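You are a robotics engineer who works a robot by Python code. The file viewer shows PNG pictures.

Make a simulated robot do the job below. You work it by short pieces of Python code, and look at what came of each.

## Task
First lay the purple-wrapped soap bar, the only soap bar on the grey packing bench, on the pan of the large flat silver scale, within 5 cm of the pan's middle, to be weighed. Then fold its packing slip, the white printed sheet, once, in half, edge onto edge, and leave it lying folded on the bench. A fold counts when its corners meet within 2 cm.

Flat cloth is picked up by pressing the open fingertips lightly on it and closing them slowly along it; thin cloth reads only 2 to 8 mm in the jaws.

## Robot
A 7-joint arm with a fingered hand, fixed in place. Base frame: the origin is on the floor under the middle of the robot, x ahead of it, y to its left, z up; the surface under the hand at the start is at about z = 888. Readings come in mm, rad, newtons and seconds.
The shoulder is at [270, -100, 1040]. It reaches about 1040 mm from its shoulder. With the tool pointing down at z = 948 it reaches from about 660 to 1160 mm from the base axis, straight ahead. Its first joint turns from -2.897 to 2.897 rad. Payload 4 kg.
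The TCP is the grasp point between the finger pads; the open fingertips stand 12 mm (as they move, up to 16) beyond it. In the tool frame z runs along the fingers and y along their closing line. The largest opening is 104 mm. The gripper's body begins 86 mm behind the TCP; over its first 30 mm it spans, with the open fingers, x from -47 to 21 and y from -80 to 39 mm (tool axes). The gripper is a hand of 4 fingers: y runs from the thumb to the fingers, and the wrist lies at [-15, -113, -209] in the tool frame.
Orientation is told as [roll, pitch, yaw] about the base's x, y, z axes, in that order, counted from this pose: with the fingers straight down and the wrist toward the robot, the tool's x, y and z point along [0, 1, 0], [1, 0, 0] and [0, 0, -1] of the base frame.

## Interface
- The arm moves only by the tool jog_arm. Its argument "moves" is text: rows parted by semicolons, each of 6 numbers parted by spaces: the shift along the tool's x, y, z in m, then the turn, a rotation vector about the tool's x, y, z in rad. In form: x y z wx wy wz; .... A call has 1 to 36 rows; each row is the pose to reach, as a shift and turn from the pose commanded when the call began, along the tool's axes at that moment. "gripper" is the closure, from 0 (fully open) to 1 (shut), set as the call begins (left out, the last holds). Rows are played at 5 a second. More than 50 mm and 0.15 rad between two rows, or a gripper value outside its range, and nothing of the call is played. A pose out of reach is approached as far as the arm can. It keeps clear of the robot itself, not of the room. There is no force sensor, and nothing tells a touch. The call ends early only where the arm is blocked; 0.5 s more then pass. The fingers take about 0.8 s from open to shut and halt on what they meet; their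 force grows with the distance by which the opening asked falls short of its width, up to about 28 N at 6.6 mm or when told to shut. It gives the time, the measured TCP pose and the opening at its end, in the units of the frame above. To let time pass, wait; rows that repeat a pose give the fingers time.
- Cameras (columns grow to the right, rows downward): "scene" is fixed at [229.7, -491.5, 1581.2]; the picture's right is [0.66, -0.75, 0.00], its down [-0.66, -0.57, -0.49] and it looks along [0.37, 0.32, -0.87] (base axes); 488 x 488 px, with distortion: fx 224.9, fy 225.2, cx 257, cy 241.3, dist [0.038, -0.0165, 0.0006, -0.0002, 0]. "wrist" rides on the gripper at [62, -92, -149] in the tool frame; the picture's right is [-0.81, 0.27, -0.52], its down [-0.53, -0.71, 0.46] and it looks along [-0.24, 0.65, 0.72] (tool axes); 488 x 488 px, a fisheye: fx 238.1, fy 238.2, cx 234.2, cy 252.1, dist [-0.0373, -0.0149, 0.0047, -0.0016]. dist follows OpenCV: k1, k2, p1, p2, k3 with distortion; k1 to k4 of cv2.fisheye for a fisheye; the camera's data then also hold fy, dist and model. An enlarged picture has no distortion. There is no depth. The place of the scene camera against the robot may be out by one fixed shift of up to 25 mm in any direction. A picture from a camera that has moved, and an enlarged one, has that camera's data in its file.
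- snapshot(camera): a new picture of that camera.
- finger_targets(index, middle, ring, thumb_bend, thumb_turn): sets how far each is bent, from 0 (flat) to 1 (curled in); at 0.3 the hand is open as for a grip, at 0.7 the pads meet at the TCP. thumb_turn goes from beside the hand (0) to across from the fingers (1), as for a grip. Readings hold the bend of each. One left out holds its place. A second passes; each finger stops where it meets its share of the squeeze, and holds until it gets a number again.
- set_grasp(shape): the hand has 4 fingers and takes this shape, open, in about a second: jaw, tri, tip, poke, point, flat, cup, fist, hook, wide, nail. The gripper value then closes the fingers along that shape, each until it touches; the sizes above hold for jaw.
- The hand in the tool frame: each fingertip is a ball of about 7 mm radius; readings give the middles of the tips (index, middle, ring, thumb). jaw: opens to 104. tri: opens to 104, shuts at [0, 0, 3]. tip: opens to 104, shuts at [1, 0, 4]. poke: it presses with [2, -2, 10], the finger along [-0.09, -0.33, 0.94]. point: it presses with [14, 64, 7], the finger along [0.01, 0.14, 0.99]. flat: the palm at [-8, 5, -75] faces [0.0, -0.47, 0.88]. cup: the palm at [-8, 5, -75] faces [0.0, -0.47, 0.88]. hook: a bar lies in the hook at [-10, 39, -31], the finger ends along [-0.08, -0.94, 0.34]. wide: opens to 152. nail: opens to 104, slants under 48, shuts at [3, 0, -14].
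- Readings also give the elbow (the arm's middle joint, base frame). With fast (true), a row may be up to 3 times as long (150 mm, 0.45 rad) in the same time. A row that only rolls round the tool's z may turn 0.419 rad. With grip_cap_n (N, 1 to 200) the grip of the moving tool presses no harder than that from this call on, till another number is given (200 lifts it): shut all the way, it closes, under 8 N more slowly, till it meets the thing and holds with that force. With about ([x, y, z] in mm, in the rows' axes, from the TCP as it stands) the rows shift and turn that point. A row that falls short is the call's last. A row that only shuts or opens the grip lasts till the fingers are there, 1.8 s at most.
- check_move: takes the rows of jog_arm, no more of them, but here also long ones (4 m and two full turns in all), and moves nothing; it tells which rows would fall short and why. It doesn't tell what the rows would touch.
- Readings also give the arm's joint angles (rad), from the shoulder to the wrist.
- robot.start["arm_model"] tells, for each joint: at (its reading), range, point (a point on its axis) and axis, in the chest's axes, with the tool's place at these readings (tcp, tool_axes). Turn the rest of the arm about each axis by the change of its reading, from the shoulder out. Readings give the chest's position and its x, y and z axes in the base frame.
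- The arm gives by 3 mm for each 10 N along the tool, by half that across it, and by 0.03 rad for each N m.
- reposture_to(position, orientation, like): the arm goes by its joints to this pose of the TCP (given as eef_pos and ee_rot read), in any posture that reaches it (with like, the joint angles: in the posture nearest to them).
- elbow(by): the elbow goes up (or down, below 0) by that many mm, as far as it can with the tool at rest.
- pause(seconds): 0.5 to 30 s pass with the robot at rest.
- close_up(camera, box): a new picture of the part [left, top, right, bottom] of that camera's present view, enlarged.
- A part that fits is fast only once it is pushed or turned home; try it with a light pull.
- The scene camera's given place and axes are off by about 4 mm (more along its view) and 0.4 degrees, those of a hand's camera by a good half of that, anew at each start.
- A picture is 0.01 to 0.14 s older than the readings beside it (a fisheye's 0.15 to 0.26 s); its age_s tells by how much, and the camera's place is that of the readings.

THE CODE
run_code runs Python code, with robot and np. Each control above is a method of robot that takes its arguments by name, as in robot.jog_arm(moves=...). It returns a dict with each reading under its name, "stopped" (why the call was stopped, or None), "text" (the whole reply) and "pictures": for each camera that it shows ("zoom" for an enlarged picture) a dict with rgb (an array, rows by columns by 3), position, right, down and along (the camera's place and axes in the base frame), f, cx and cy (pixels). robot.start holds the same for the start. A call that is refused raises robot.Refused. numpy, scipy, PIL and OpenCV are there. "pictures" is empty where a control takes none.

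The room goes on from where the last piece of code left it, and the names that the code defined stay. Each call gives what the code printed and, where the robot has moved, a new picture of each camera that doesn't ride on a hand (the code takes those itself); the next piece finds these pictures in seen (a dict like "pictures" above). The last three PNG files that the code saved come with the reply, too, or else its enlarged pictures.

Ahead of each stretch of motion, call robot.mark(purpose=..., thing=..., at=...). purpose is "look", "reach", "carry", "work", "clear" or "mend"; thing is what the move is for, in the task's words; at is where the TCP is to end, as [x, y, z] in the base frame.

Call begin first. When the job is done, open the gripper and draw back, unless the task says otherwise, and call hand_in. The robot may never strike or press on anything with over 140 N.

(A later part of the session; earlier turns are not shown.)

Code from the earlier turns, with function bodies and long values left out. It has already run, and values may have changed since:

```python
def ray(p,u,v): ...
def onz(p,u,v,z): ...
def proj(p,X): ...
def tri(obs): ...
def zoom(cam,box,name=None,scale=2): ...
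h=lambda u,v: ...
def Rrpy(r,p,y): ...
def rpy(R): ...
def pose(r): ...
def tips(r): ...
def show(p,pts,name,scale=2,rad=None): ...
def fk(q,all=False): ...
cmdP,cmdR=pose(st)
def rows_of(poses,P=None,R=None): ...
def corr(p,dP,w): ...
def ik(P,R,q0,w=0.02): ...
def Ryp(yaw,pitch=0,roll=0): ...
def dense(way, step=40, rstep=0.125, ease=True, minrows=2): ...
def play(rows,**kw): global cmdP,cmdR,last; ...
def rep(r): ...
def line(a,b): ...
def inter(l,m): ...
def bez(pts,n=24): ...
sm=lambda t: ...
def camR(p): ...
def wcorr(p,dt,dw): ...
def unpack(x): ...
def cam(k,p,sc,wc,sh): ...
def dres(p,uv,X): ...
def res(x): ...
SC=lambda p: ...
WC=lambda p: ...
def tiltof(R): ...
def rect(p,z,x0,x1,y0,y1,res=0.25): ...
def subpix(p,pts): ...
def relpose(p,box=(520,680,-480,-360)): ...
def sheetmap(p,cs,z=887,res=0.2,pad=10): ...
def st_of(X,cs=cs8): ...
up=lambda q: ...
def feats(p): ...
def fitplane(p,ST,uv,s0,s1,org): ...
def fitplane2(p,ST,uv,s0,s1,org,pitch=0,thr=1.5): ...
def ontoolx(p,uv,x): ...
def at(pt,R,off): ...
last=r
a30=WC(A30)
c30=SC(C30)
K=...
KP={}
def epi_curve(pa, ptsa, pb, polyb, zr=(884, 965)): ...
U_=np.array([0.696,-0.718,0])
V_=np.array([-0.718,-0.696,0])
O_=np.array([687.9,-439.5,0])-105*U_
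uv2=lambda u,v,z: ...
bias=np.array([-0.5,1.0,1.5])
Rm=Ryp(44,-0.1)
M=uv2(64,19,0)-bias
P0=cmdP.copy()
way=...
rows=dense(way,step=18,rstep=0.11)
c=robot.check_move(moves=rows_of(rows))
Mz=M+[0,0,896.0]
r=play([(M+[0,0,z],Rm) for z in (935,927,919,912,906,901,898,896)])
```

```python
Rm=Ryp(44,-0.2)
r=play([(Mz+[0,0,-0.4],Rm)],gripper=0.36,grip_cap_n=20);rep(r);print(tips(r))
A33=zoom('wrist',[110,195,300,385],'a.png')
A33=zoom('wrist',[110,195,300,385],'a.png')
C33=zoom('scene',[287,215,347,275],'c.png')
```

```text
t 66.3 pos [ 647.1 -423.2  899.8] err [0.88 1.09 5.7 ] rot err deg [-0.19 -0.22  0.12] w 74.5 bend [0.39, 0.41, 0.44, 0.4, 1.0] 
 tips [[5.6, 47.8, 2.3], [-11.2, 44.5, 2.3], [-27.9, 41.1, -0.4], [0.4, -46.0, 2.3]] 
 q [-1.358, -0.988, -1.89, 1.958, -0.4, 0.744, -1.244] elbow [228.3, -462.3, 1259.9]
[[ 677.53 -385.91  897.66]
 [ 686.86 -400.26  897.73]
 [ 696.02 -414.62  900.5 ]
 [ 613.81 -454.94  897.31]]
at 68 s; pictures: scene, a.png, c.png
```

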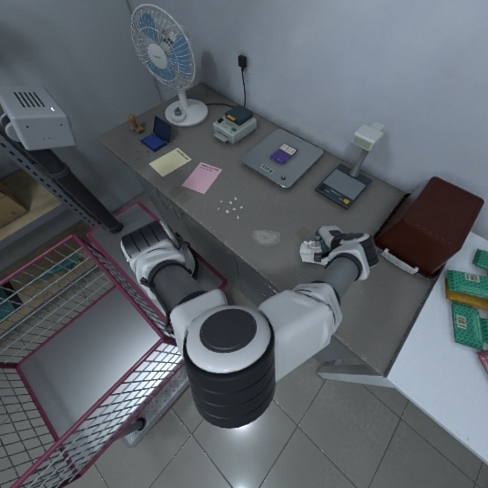

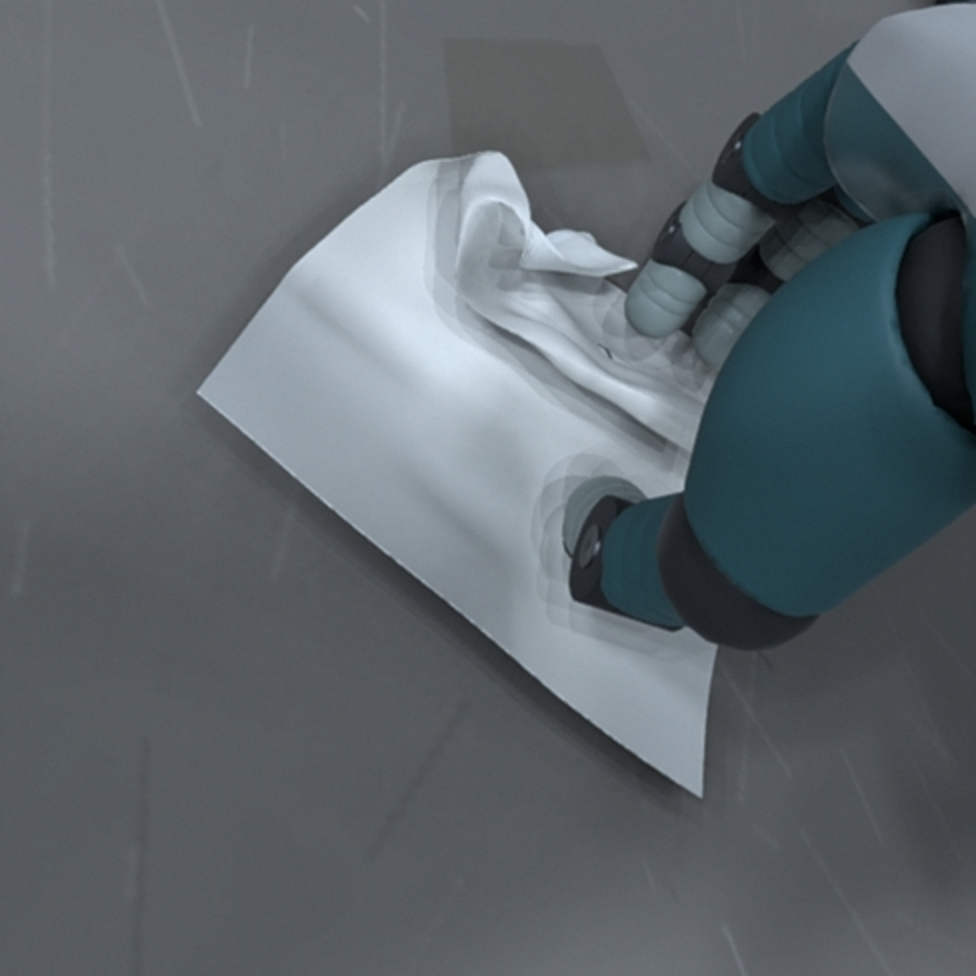

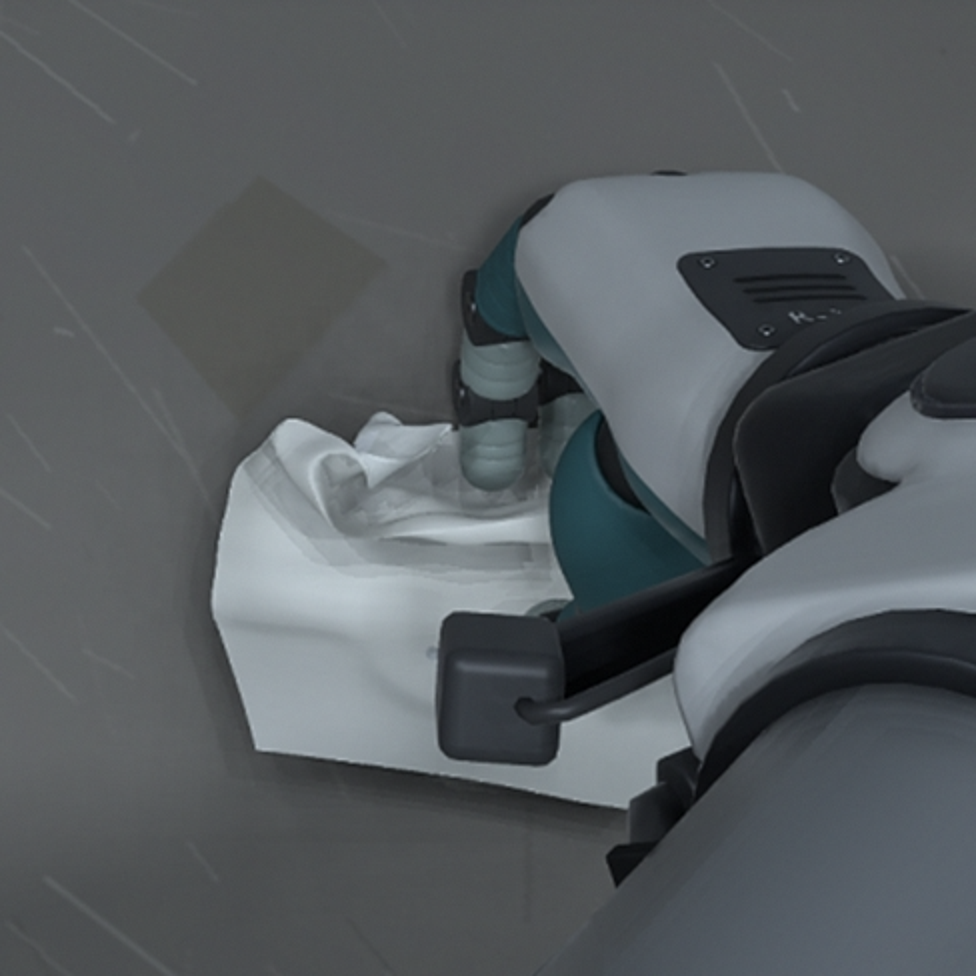

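```python
P,R=pose(last)
pts=[P+R@np.array(x) for x in ([6,27,4],[6,40,4],[6,48,4],[0,-27,3],[0,-40,3],[0,-46,3])]
A34=zoom('wrist',[150,215,290,355]);show(WC(A34),pts,'a.png',rad=7)
show(SC(C33),pts,'b.png',rad=7)
D34=zoom('wrist',[185,220,265,300],'c.png')
```

```text
at 68 s; pictures: a.png, b.png, c.png
```

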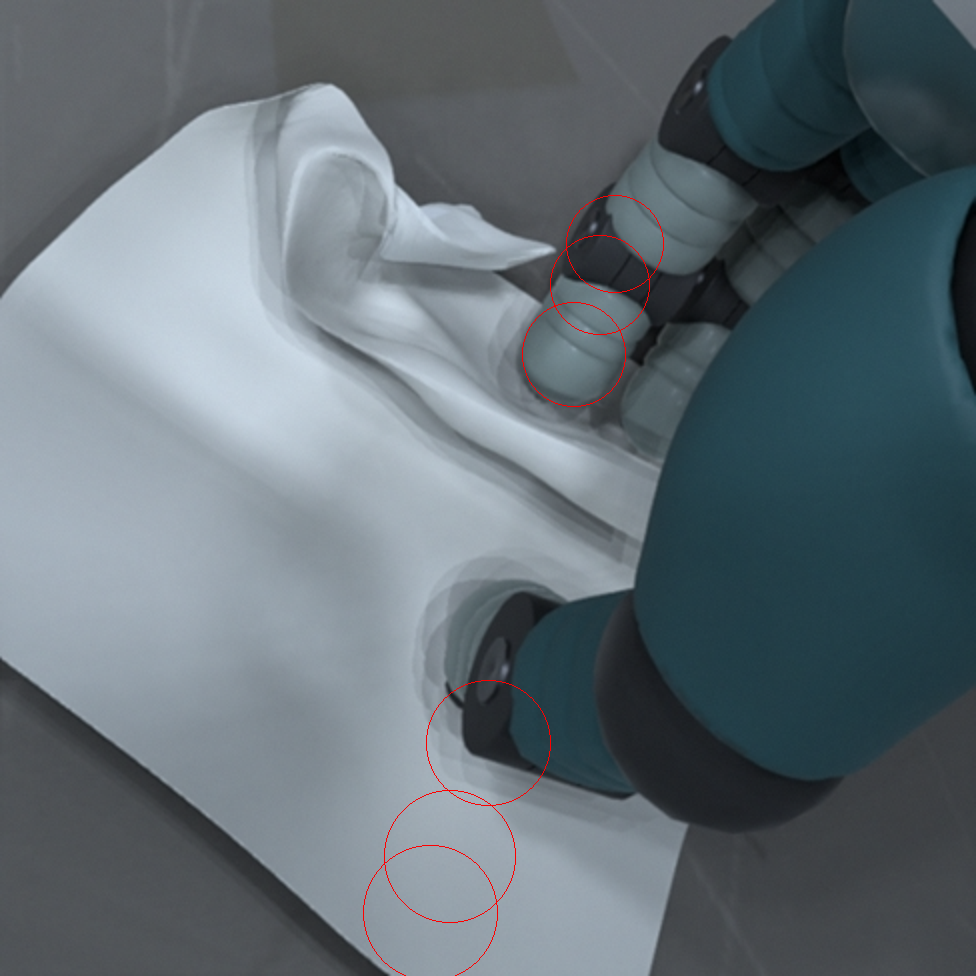

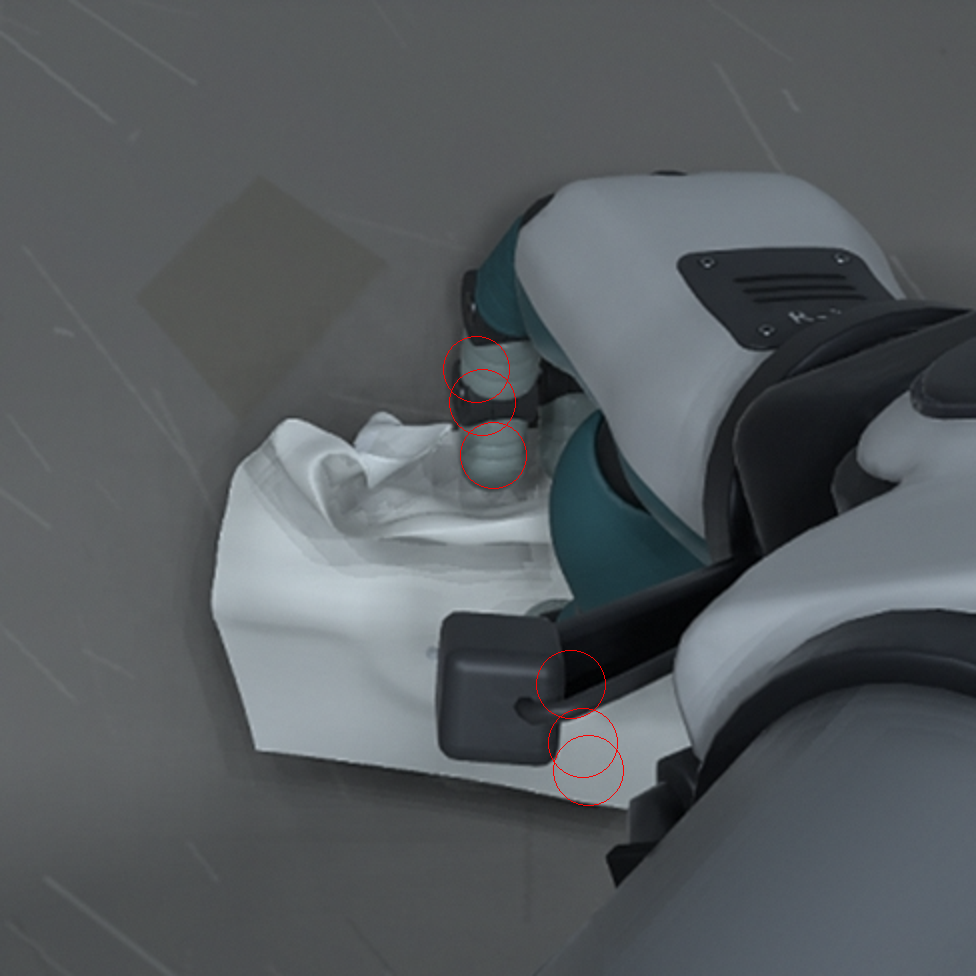

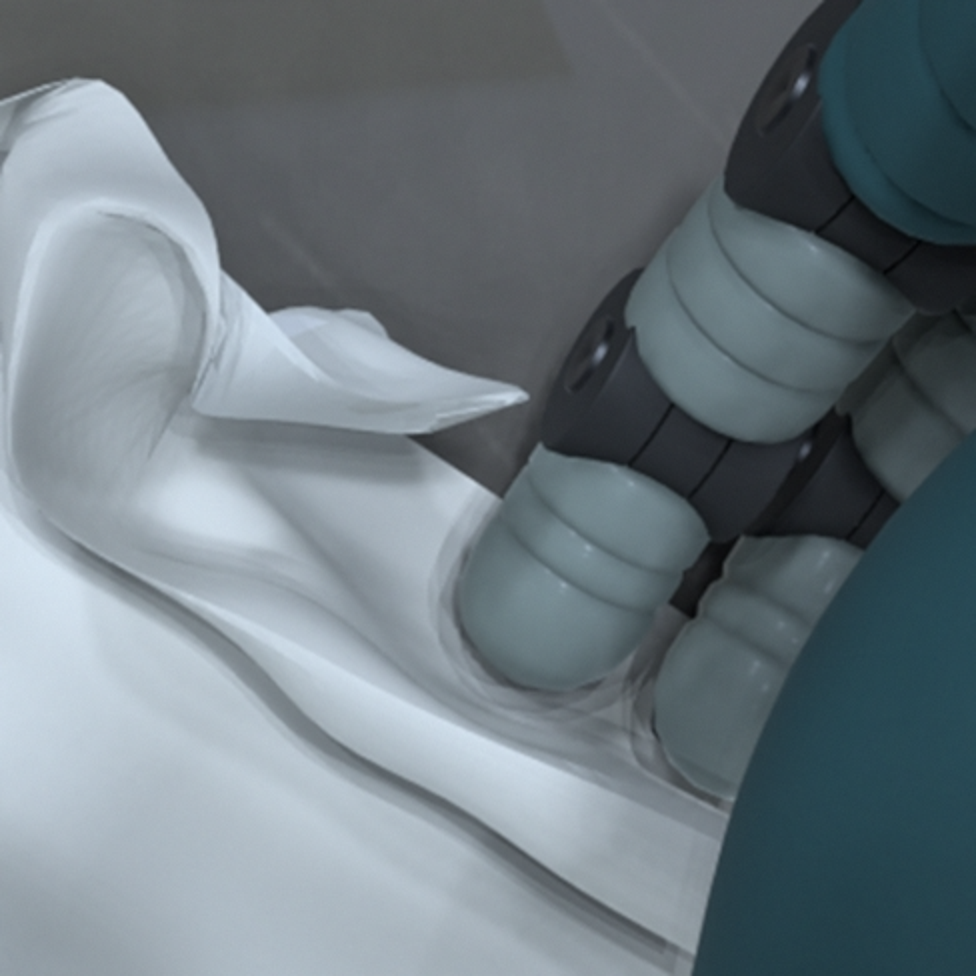

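```python
r=robot.pause(seconds=0.5);last=r;print(r['text'])
A35=zoom('wrist',[150,215,290,355]);show(WC(A35),tips(r),'a.png',rad=7)
```

```text
t: 68.2
eef_pos: [647.8, -421.6, 899.7]
ee_rot: [-0.003, -0.01, 0.766]
width: 32.9
shape: jaw
bend: [0.57, 0.57, 0.61, 0.58, 1.0]
fingertips: [[5.5, 23.6, 4.5], [-10.6, 24.4, 2.5], [-27.2, 18.8, 0.7], [0.2, -20.1, 2.2]]
joint angles: [-1.354, -0.991, -1.887, 1.957, -0.396, 0.745, -1.246]
elbow: [233.2, -461.5, 1262.9]
chest position: [270.5, -1.6, 1039.1]
chest axes: [[1.0, 0.0, -0.0012], [0.0, 1.0, 0.0019], [0.0012, -0.0019, 1.0]]
at 68 s; pictures: scene, a.png
```

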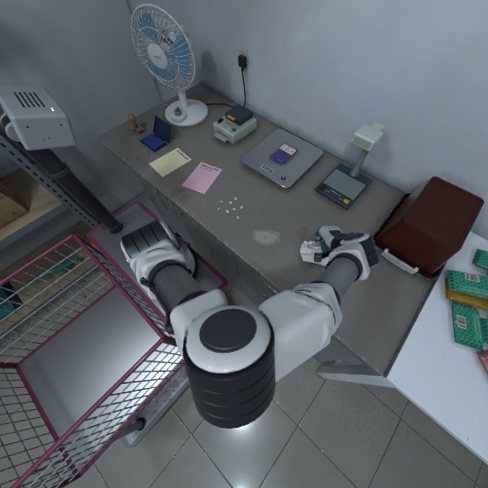

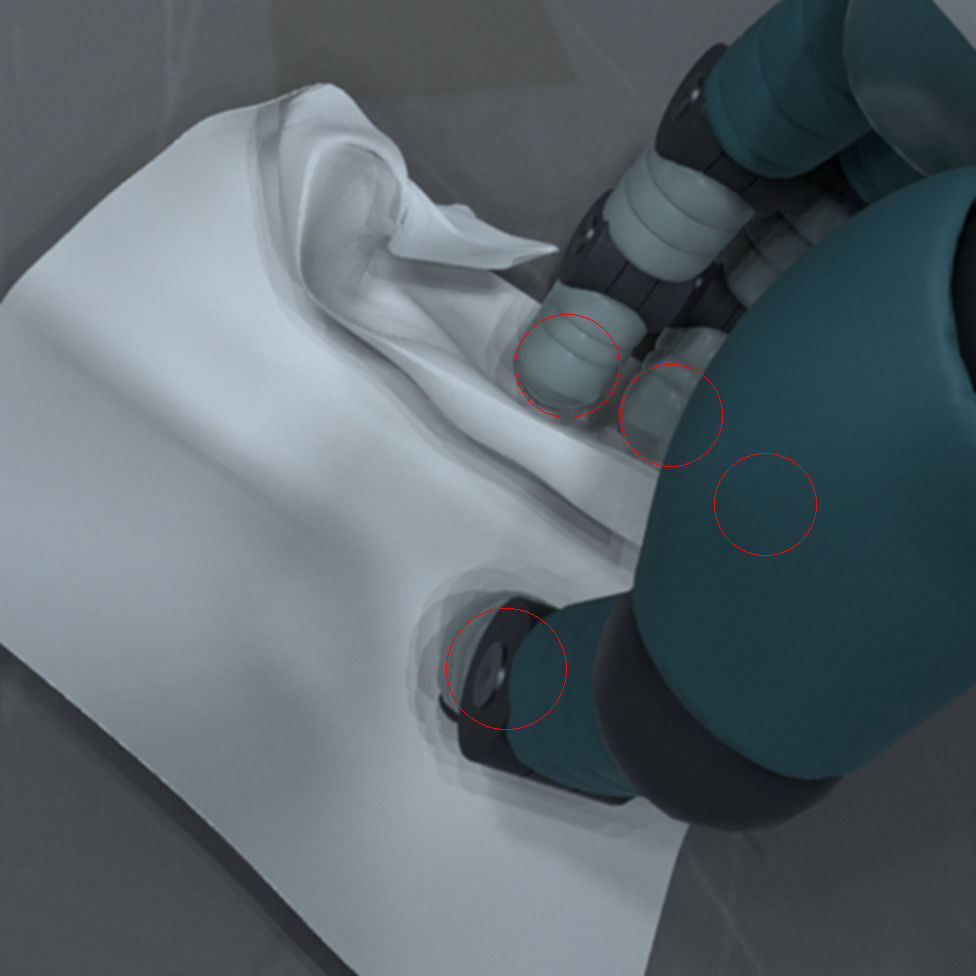

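```python
r=robot.finger_targets(index=0.35,middle=0.35,ring=0.35,thumb_bend=0.35);last=r;rep(r);print(tips(r))
A36=zoom('wrist',[95,180,315,400],'a.png')
A36b=zoom('wrist',[95,180,315,400],'b.png')
C36=zoom('scene',[282,210,352,280],'c.png')
```

```text
t 69.4 pos [ 646.1 -423.2  899.5] err [-0.12  1.09  5.4 ] rot err deg [-0.07 -0.75 -0.23] w 87.0 bend [0.37, 0.38, 0.35, 0.35, 1.0] 
 tips [[5.9, 50.0, 3.1], [-10.6, 49.3, 3.4], [-27.7, 53.0, 0.2], [-4.2, -50.5, 2.7]] 
 q [-1.349, -0.995, -1.885, 1.958, -0.398, 0.742, -1.25] elbow [228.9, -461.2, 1260.5]
[[ 678.17 -384.35  896.94]
 [ 689.08 -396.75  896.8 ]
 [ 703.53 -406.54  900.21]
 [ 612.59 -461.16  896.24]]
at 70 s; pictures: scene, a.png, b.png, c.png
```

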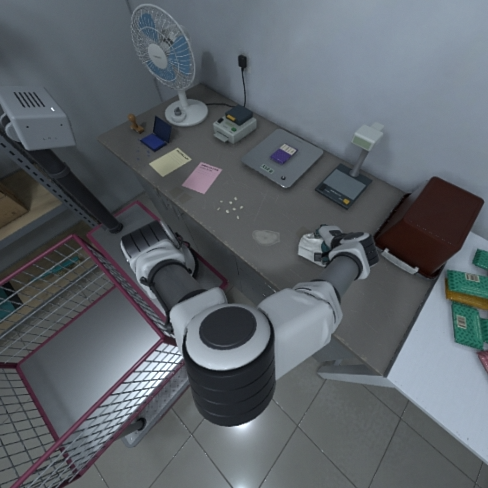

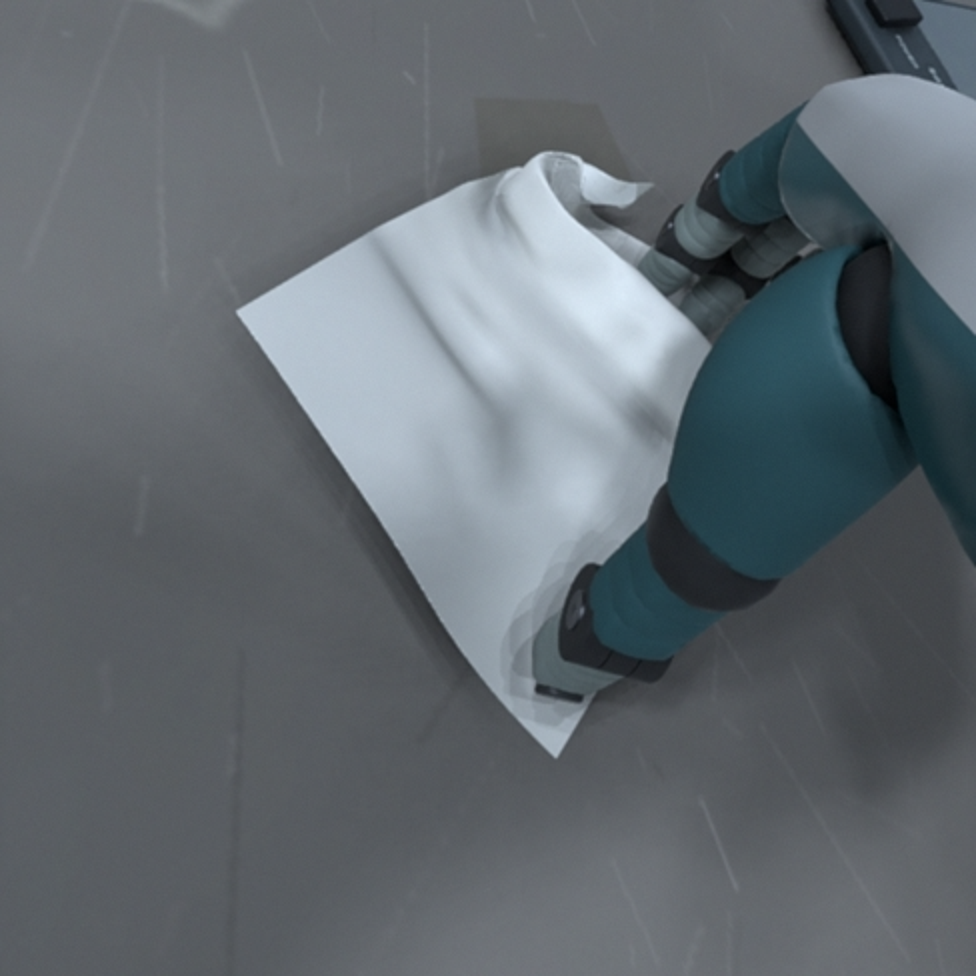

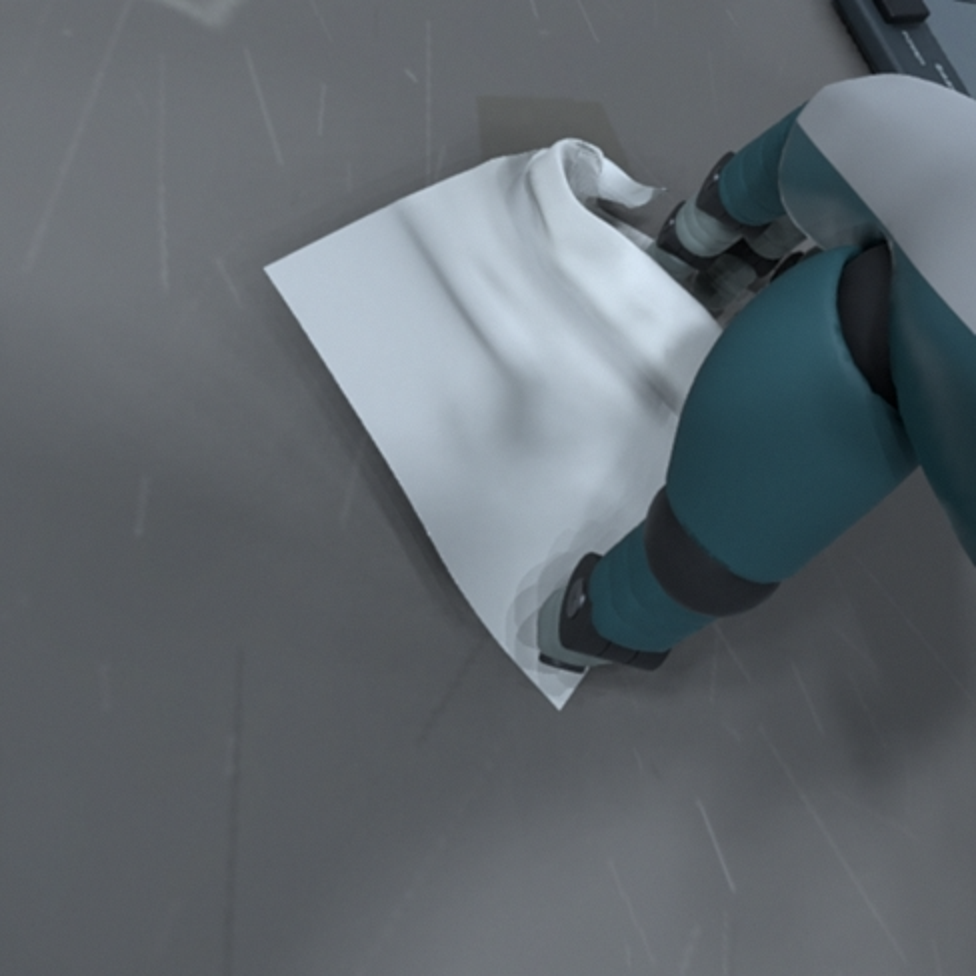

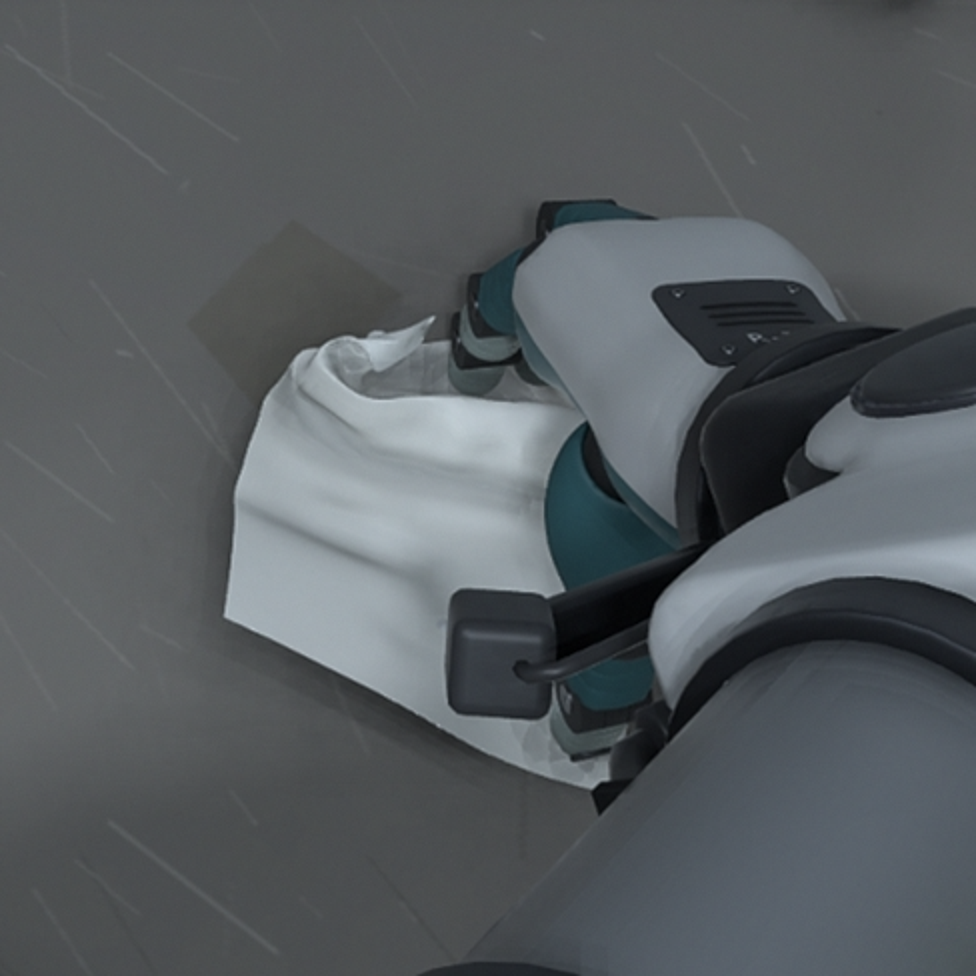

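```python
r=robot.pause(seconds=0.5);last=r;rep(r)
A37=zoom('wrist',[130,195,290,355],'a.png')
D37=zoom('wrist',[195,200,265,270],'b.png')
C37=zoom('scene',[295,222,335,262],'c.png')
```

```text
t 70.6 pos [ 646.1 -423.4  899.6] err [-0.12  0.89  5.5 ] rot err deg [-0.15 -0.42 -0.06] w 90.9 bend [0.35, 0.34, 0.35, 0.34, 0.99] 
 tips [[5.9, 53.4, 4.2], [-11.0, 53.6, 2.8], [-27.7, 53.0, 0.2], [-2.9, -52.3, 3.1]] 
 q [-1.356, -0.99, -1.888, 1.958, -0.4, 0.742, -1.246] elbow [228.1, -463.1, 1263.2]
at 71 s; pictures: scene, a.png, b.png, c.png
```

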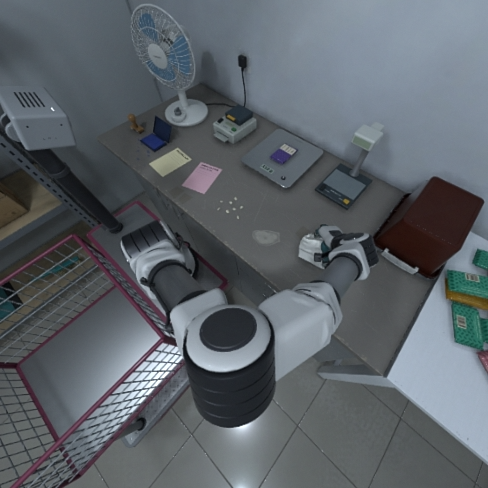

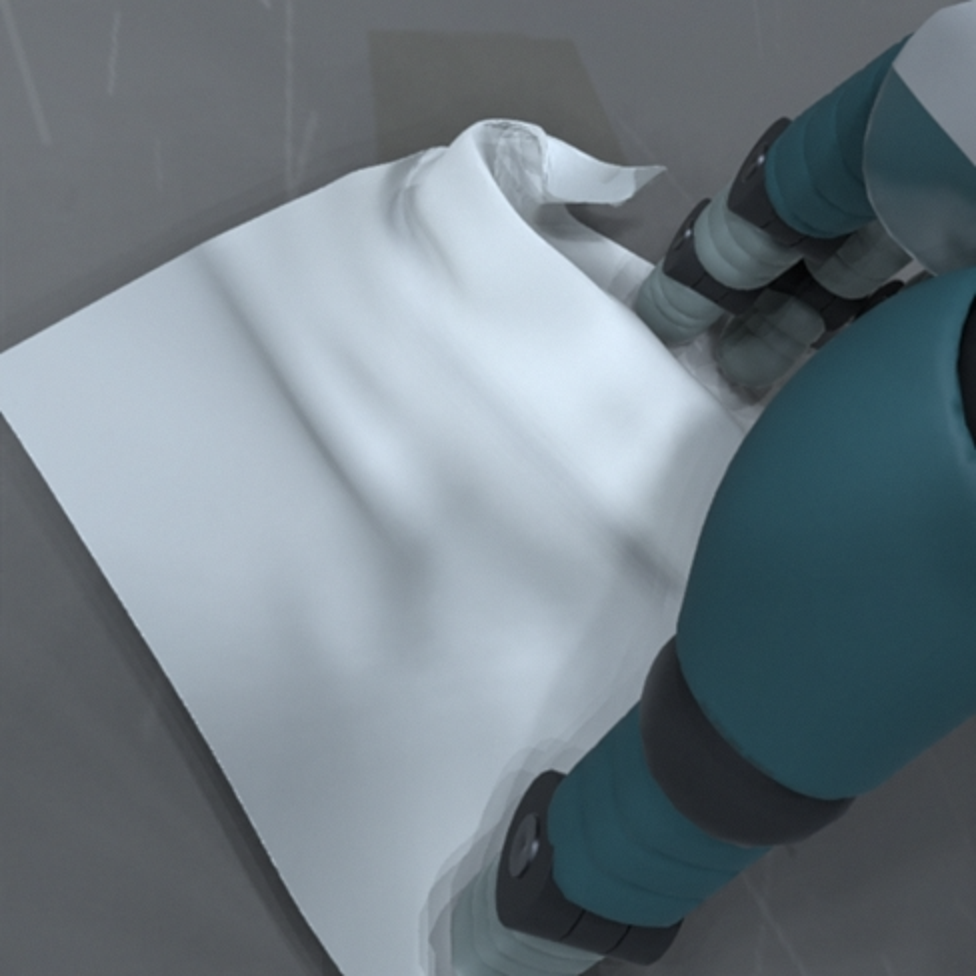

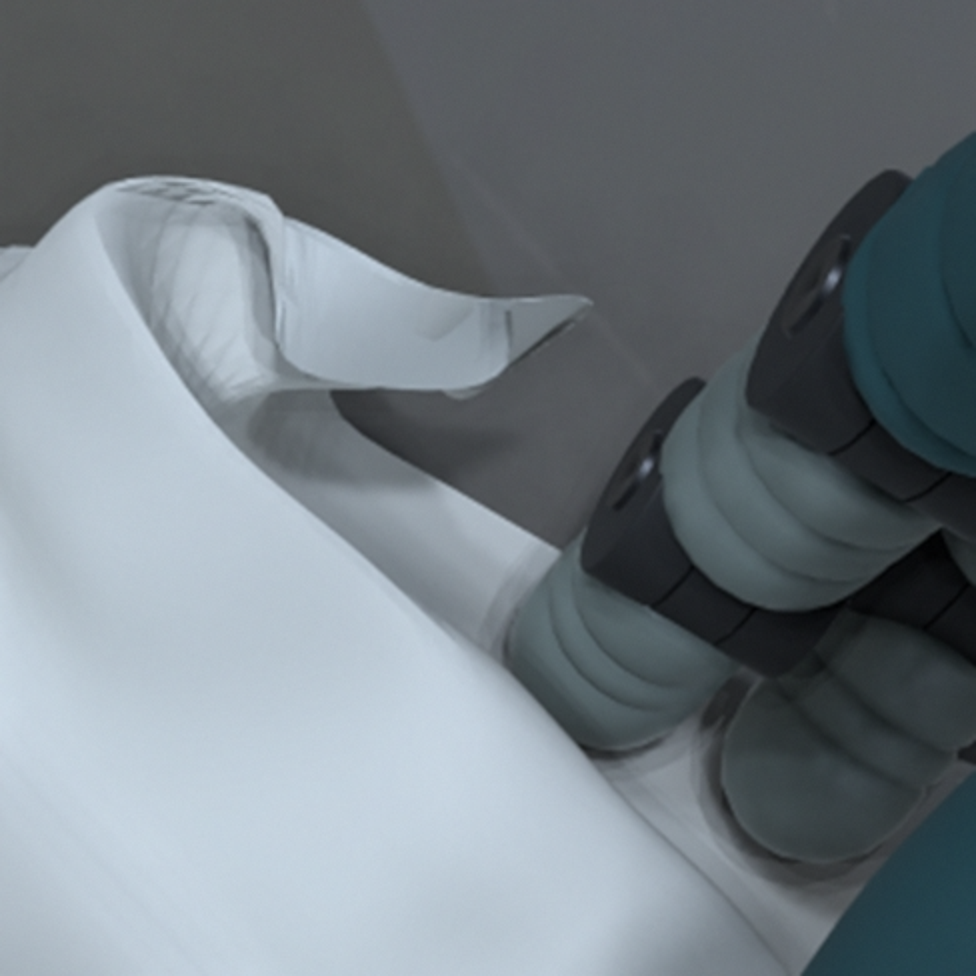

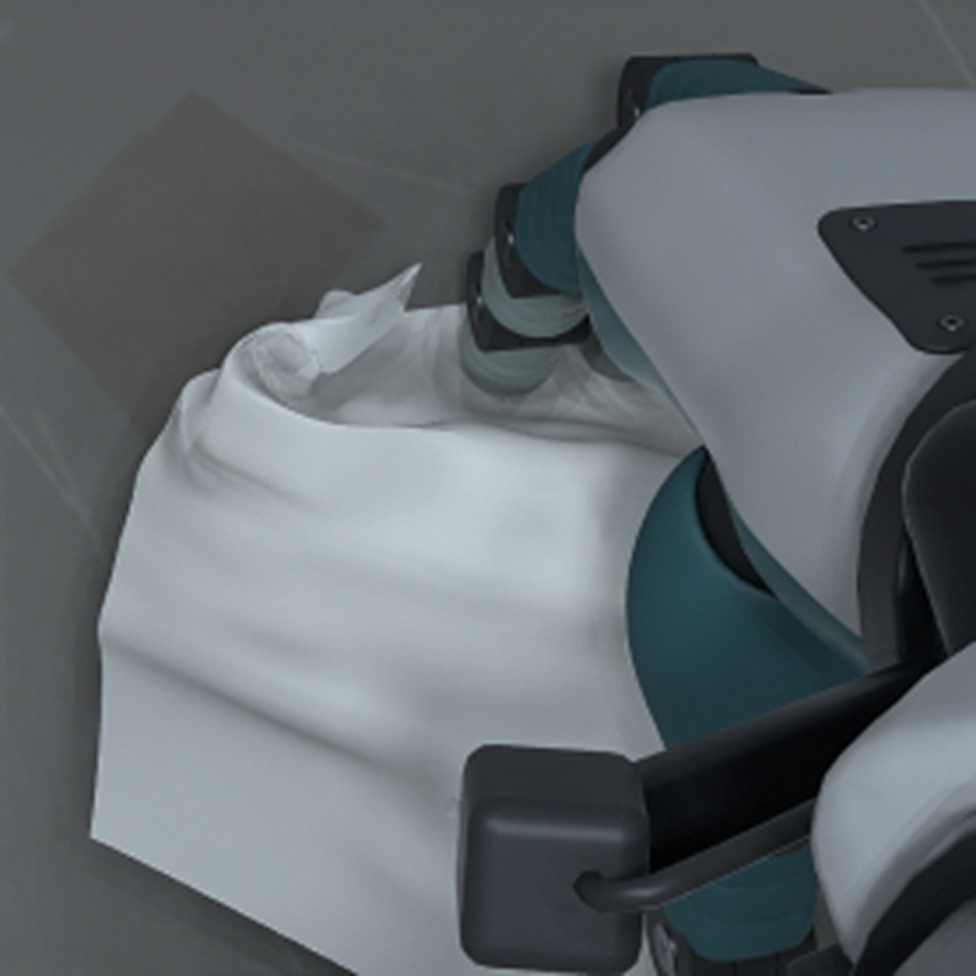

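```python
a37=WC(A37);d37=WC(D37);c37=SC(C37)
loc=lambda X:np.array([(X-O_)@U_,(X-O_)@V_,X[2]])
K=dict(BL=[(d37,593,302),(c37,419,262)],ear2=[(d37,470,395),(c37,404,309)],earbase=[(d37,283,345),(c37,325,375)],rolltop=[(d37,280,212),(c37,293,326)],
 TL=[(a37,-15,360),(c37,91,836)],lk=[(a37,205,243),(c37,98,632)],crL=[(a37,362,169),(c37,143,458)],p=[(a37,435,147),(c37,188,380)],rollL=[(d37,110,183),(c37,237,343)])
for n,o in K.items():
    X,e_=tri([(p,*h(u,v)) for p,u,v in o]);print(n,X,loc(X),np.round(e_,1))
print('ridge\n',np.array([loc(x[:3]) for x in epi_curve(a37,[(495,185),(530,228),(590,275),(660,335),(720,400)],c37,[(237,360),(260,395),(320,420),(400,428),(470,428),(560,440),(690,455)])]))
print([loc(x) for x in tips(last)])
for uv in [(332,392),(360,432),(440,480),(560,550)]: print('topedge',loc(onz(d37,*h(*uv),889)),loc(onz(d37,*h(*uv),895)))
```

```text
BL [ 669.14 -368.73  920.77] [ 41.13 -35.79 920.77] [0.8 0.8]
ear2 [ 667.4  -369.03  910.19] [ 40.13 -34.33 910.19] [0.1 0.1]
earbase [ 647.13 -368.86  918.31] [ 25.9  -19.89 918.31] [0.8 0.8]
rolltop [ 649.23 -361.37  920.44] [ 21.98 -26.61 920.44] [0.6 0.6]
TL [ 568.47 -385.74  919.25] [-16.73  48.33 919.25] [0.9 0.9]
lk [ 601.45 -366.04  904.24] [ -7.92  10.95 904.24] [0.6 0.6]
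crL [ 629.85 -353.97  900.9 ] [  3.18 -17.85 900.9 ] [0.7 0.7]
p [ 643.03 -351.65  902.54] [ 10.68 -28.93 902.54] [0.4 0.4]
rollL [ 643.81 -355.79  915.37] [ 14.2  -26.61 915.37] [0.4 0.4]
ridge
 [[ 19.96 -13.5  919.5 ]
 [ 27.5  -12.27 917.5 ]
 [ 38.24 -10.73 918.  ]
 [ 51.75  -9.29 917.25]
 [ 66.43  -9.81 912.  ]]
[array([ 58.62, -34.64, 895.73]), array([ 75.51, -34.78, 897.25]), array([ 92.19, -34.11, 899.96]), array([ 67.11,  71.09, 896.15])]
topedge [ 36.26 -48.68 889.  ] [ 35.06 -42.7  895.  ]
topedge [ 39.3  -46.99 889.  ] [ 37.98 -41.07 895.  ]
topedge [ 45.98 -47.53 889.  ] [ 44.41 -41.6  895.  ]
topedge [ 56.18 -48.53 889.  ] [ 54.23 -42.56 895.  ]
at 71 s; pictures: none, as the robot has not moved
```

```python
r=robot.finger_targets(index=0.27,middle=0.27,ring=0.27,thumb_bend=0.28);last=r;rep(r)
A38=zoom('wrist',[95,180,315,400],'a.png')
A38=zoom('wrist',[95,180,315,400],'a.png')
D38=zoom('wrist',[180,190,280,290],'b.png')
C38=zoom('scene',[290,215,345,270],'c.png')
```

```text
t 71.9 pos [ 646.5 -424.1  897.7] err [0.28 0.19 3.6 ] rot err deg [ 0.09 -0.59 -0.11] w 107.3 bend [0.28, 0.26, 0.27, 0.26, 1.0] 
 tips [[7.0, 62.0, 1.7], [-11.4, 66.3, 3.4], [-27.9, 63.2, -1.0], [-6.2, -59.9, 1.2]] 
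 q [-1.353, -0.995, -1.888, 1.958, -0.4, 0.742, -1.25] elbow [226.8, -461.2, 1259.9]
at 72 s; pictures: scene, a.png, b.png, c.png
```

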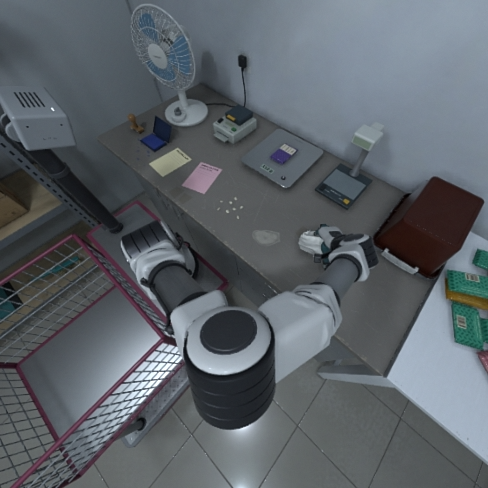

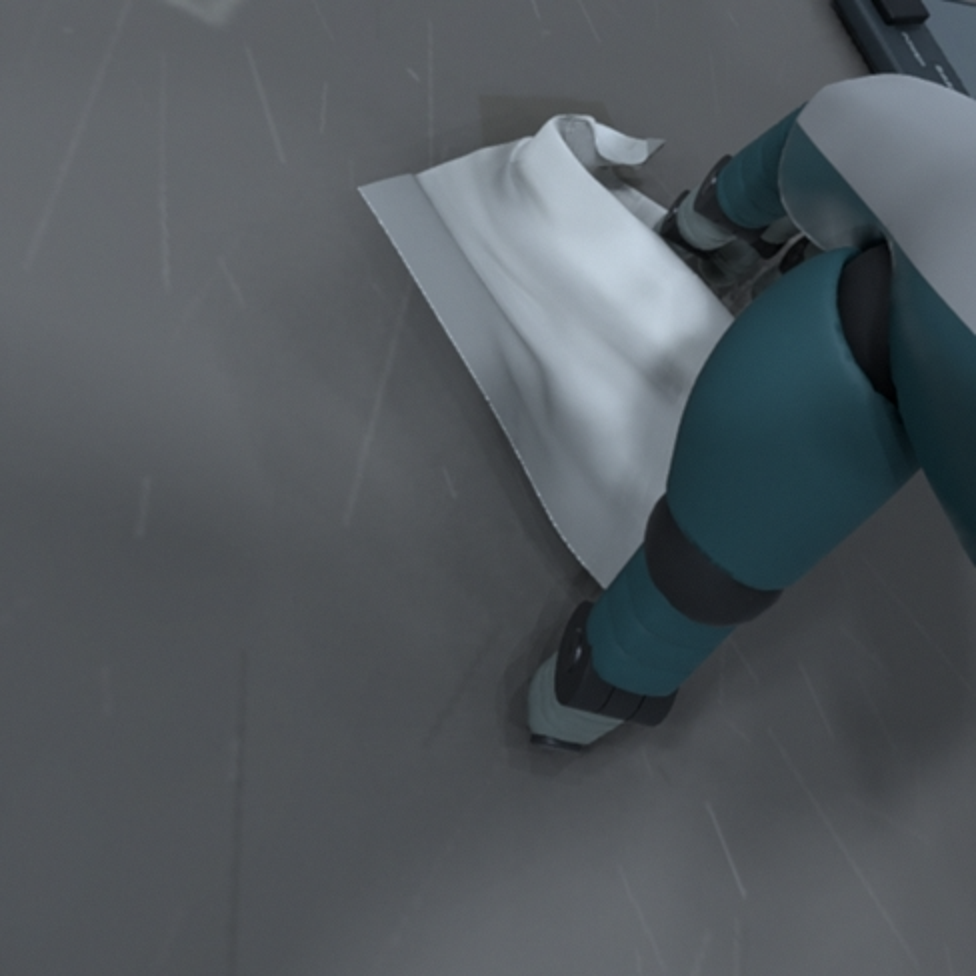

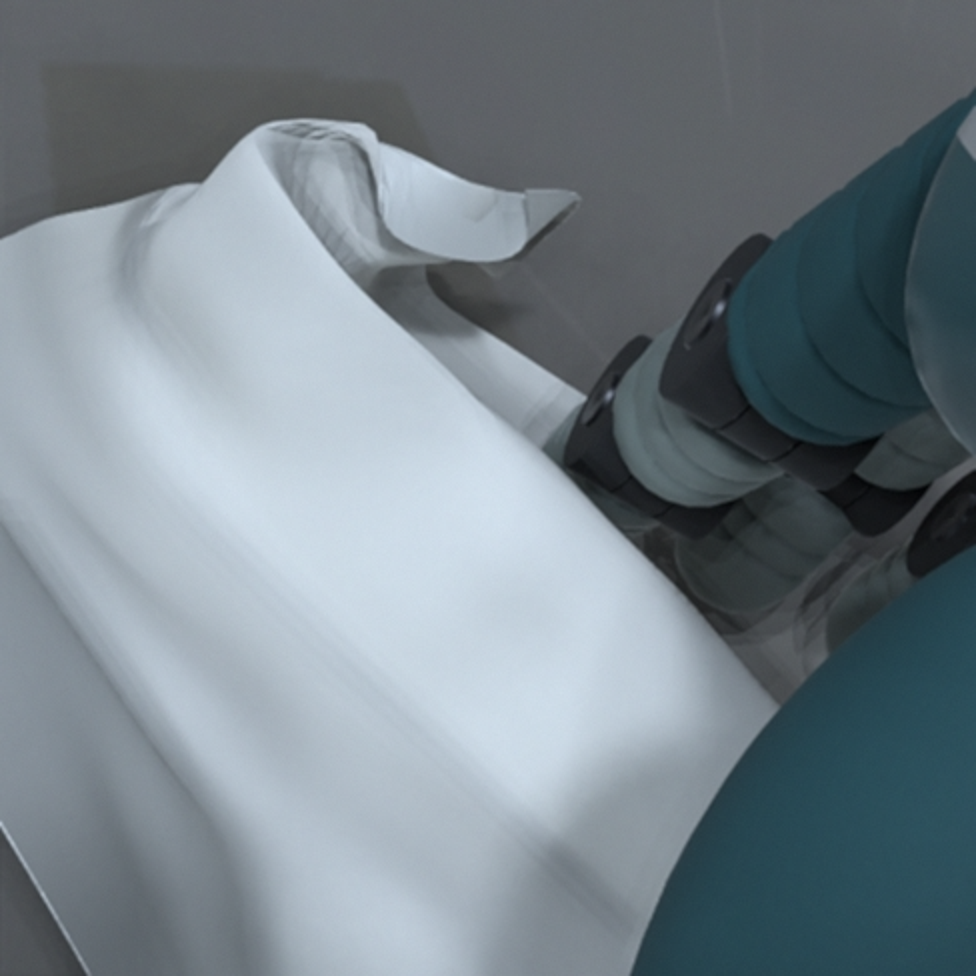

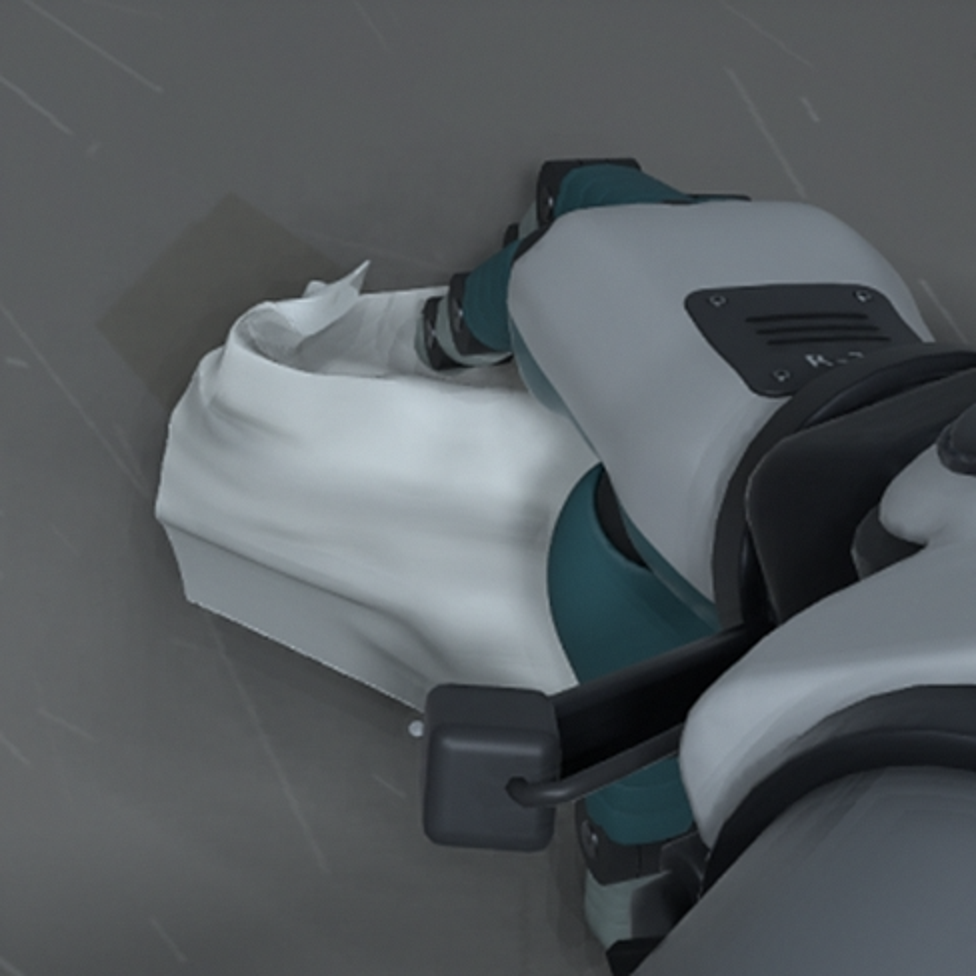

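```python
P0=cmdP.copy()
r=play([(P0+[0,0,z],Rm) for z in (5,16,34,52,64)]);rep(r)
Q=uv2(72,-44,958)-bias
Yn=-46
way=[(cmdP*(1-t)+Q*t,Ryp(44+(Yn-44)*t,0)) for t in np.linspace(0,1,7)[1:]]
rows=dense(way,step=25,rstep=0.135)
c=robot.check_move(moves=rows_of(rows));print(len(rows),c['text'])
if 'every row' in c['text']:
    robot.mark(purpose='mend',thing='packing slip',at=[float(x) for x in Q])
    r=play(rows,gripper=0.88);rep(r)
    A39=zoom('wrist',[110,240,300,430],'a.png')
    C39=zoom('scene',[290,215,345,270],'c.png')
```

```text
t 73.8 pos [ 646.  -423.8  961.6] err [-0.22  0.49  3.5 ] rot err deg [-0.15 -0.34  0.  ] w 107.9 bend [0.27, 0.27, 0.27, 0.26, 1.0] 
 tips [[7.0, 62.0, 1.7], [-11.4, 65.5, 3.3], [-27.9, 63.2, -1.0], [-6.4, -61.0, 0.7]] 
 q [-1.306, -0.915, -1.791, 1.922, -0.326, 0.848, -1.234] elbow [217.7, -439.9, 1291.4]
14 every row is in reach
fingertips at the last pose, as now bent (base frame): [[744.0, -424.0, 956.0], [733.0, -439.0, 955.0], [721.0, -450.0, 959.0], [649.0, -345.0, 957.0]]
t 77.9 pos [ 696.7 -385.1  958.1] err [-0.32  1.08  1.6 ] rot err deg [ 0.28 -0.13  0.05] w 12.4 bend [0.65, 0.65, 0.65, 0.65, 1.0] 
 tips [[6.4, 13.9, 4.7], [-10.8, 12.8, 3.6], [-27.4, 14.5, -0.3], [0.6, -13.9, 2.5]] 
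 q [-1.71, -0.386, -2.131, 2.258, -1.602, 0.463, 1.681] elbow [329.3, -272.4, 1425.7]
at 78 s; pictures: scene, a.png, c.png
```

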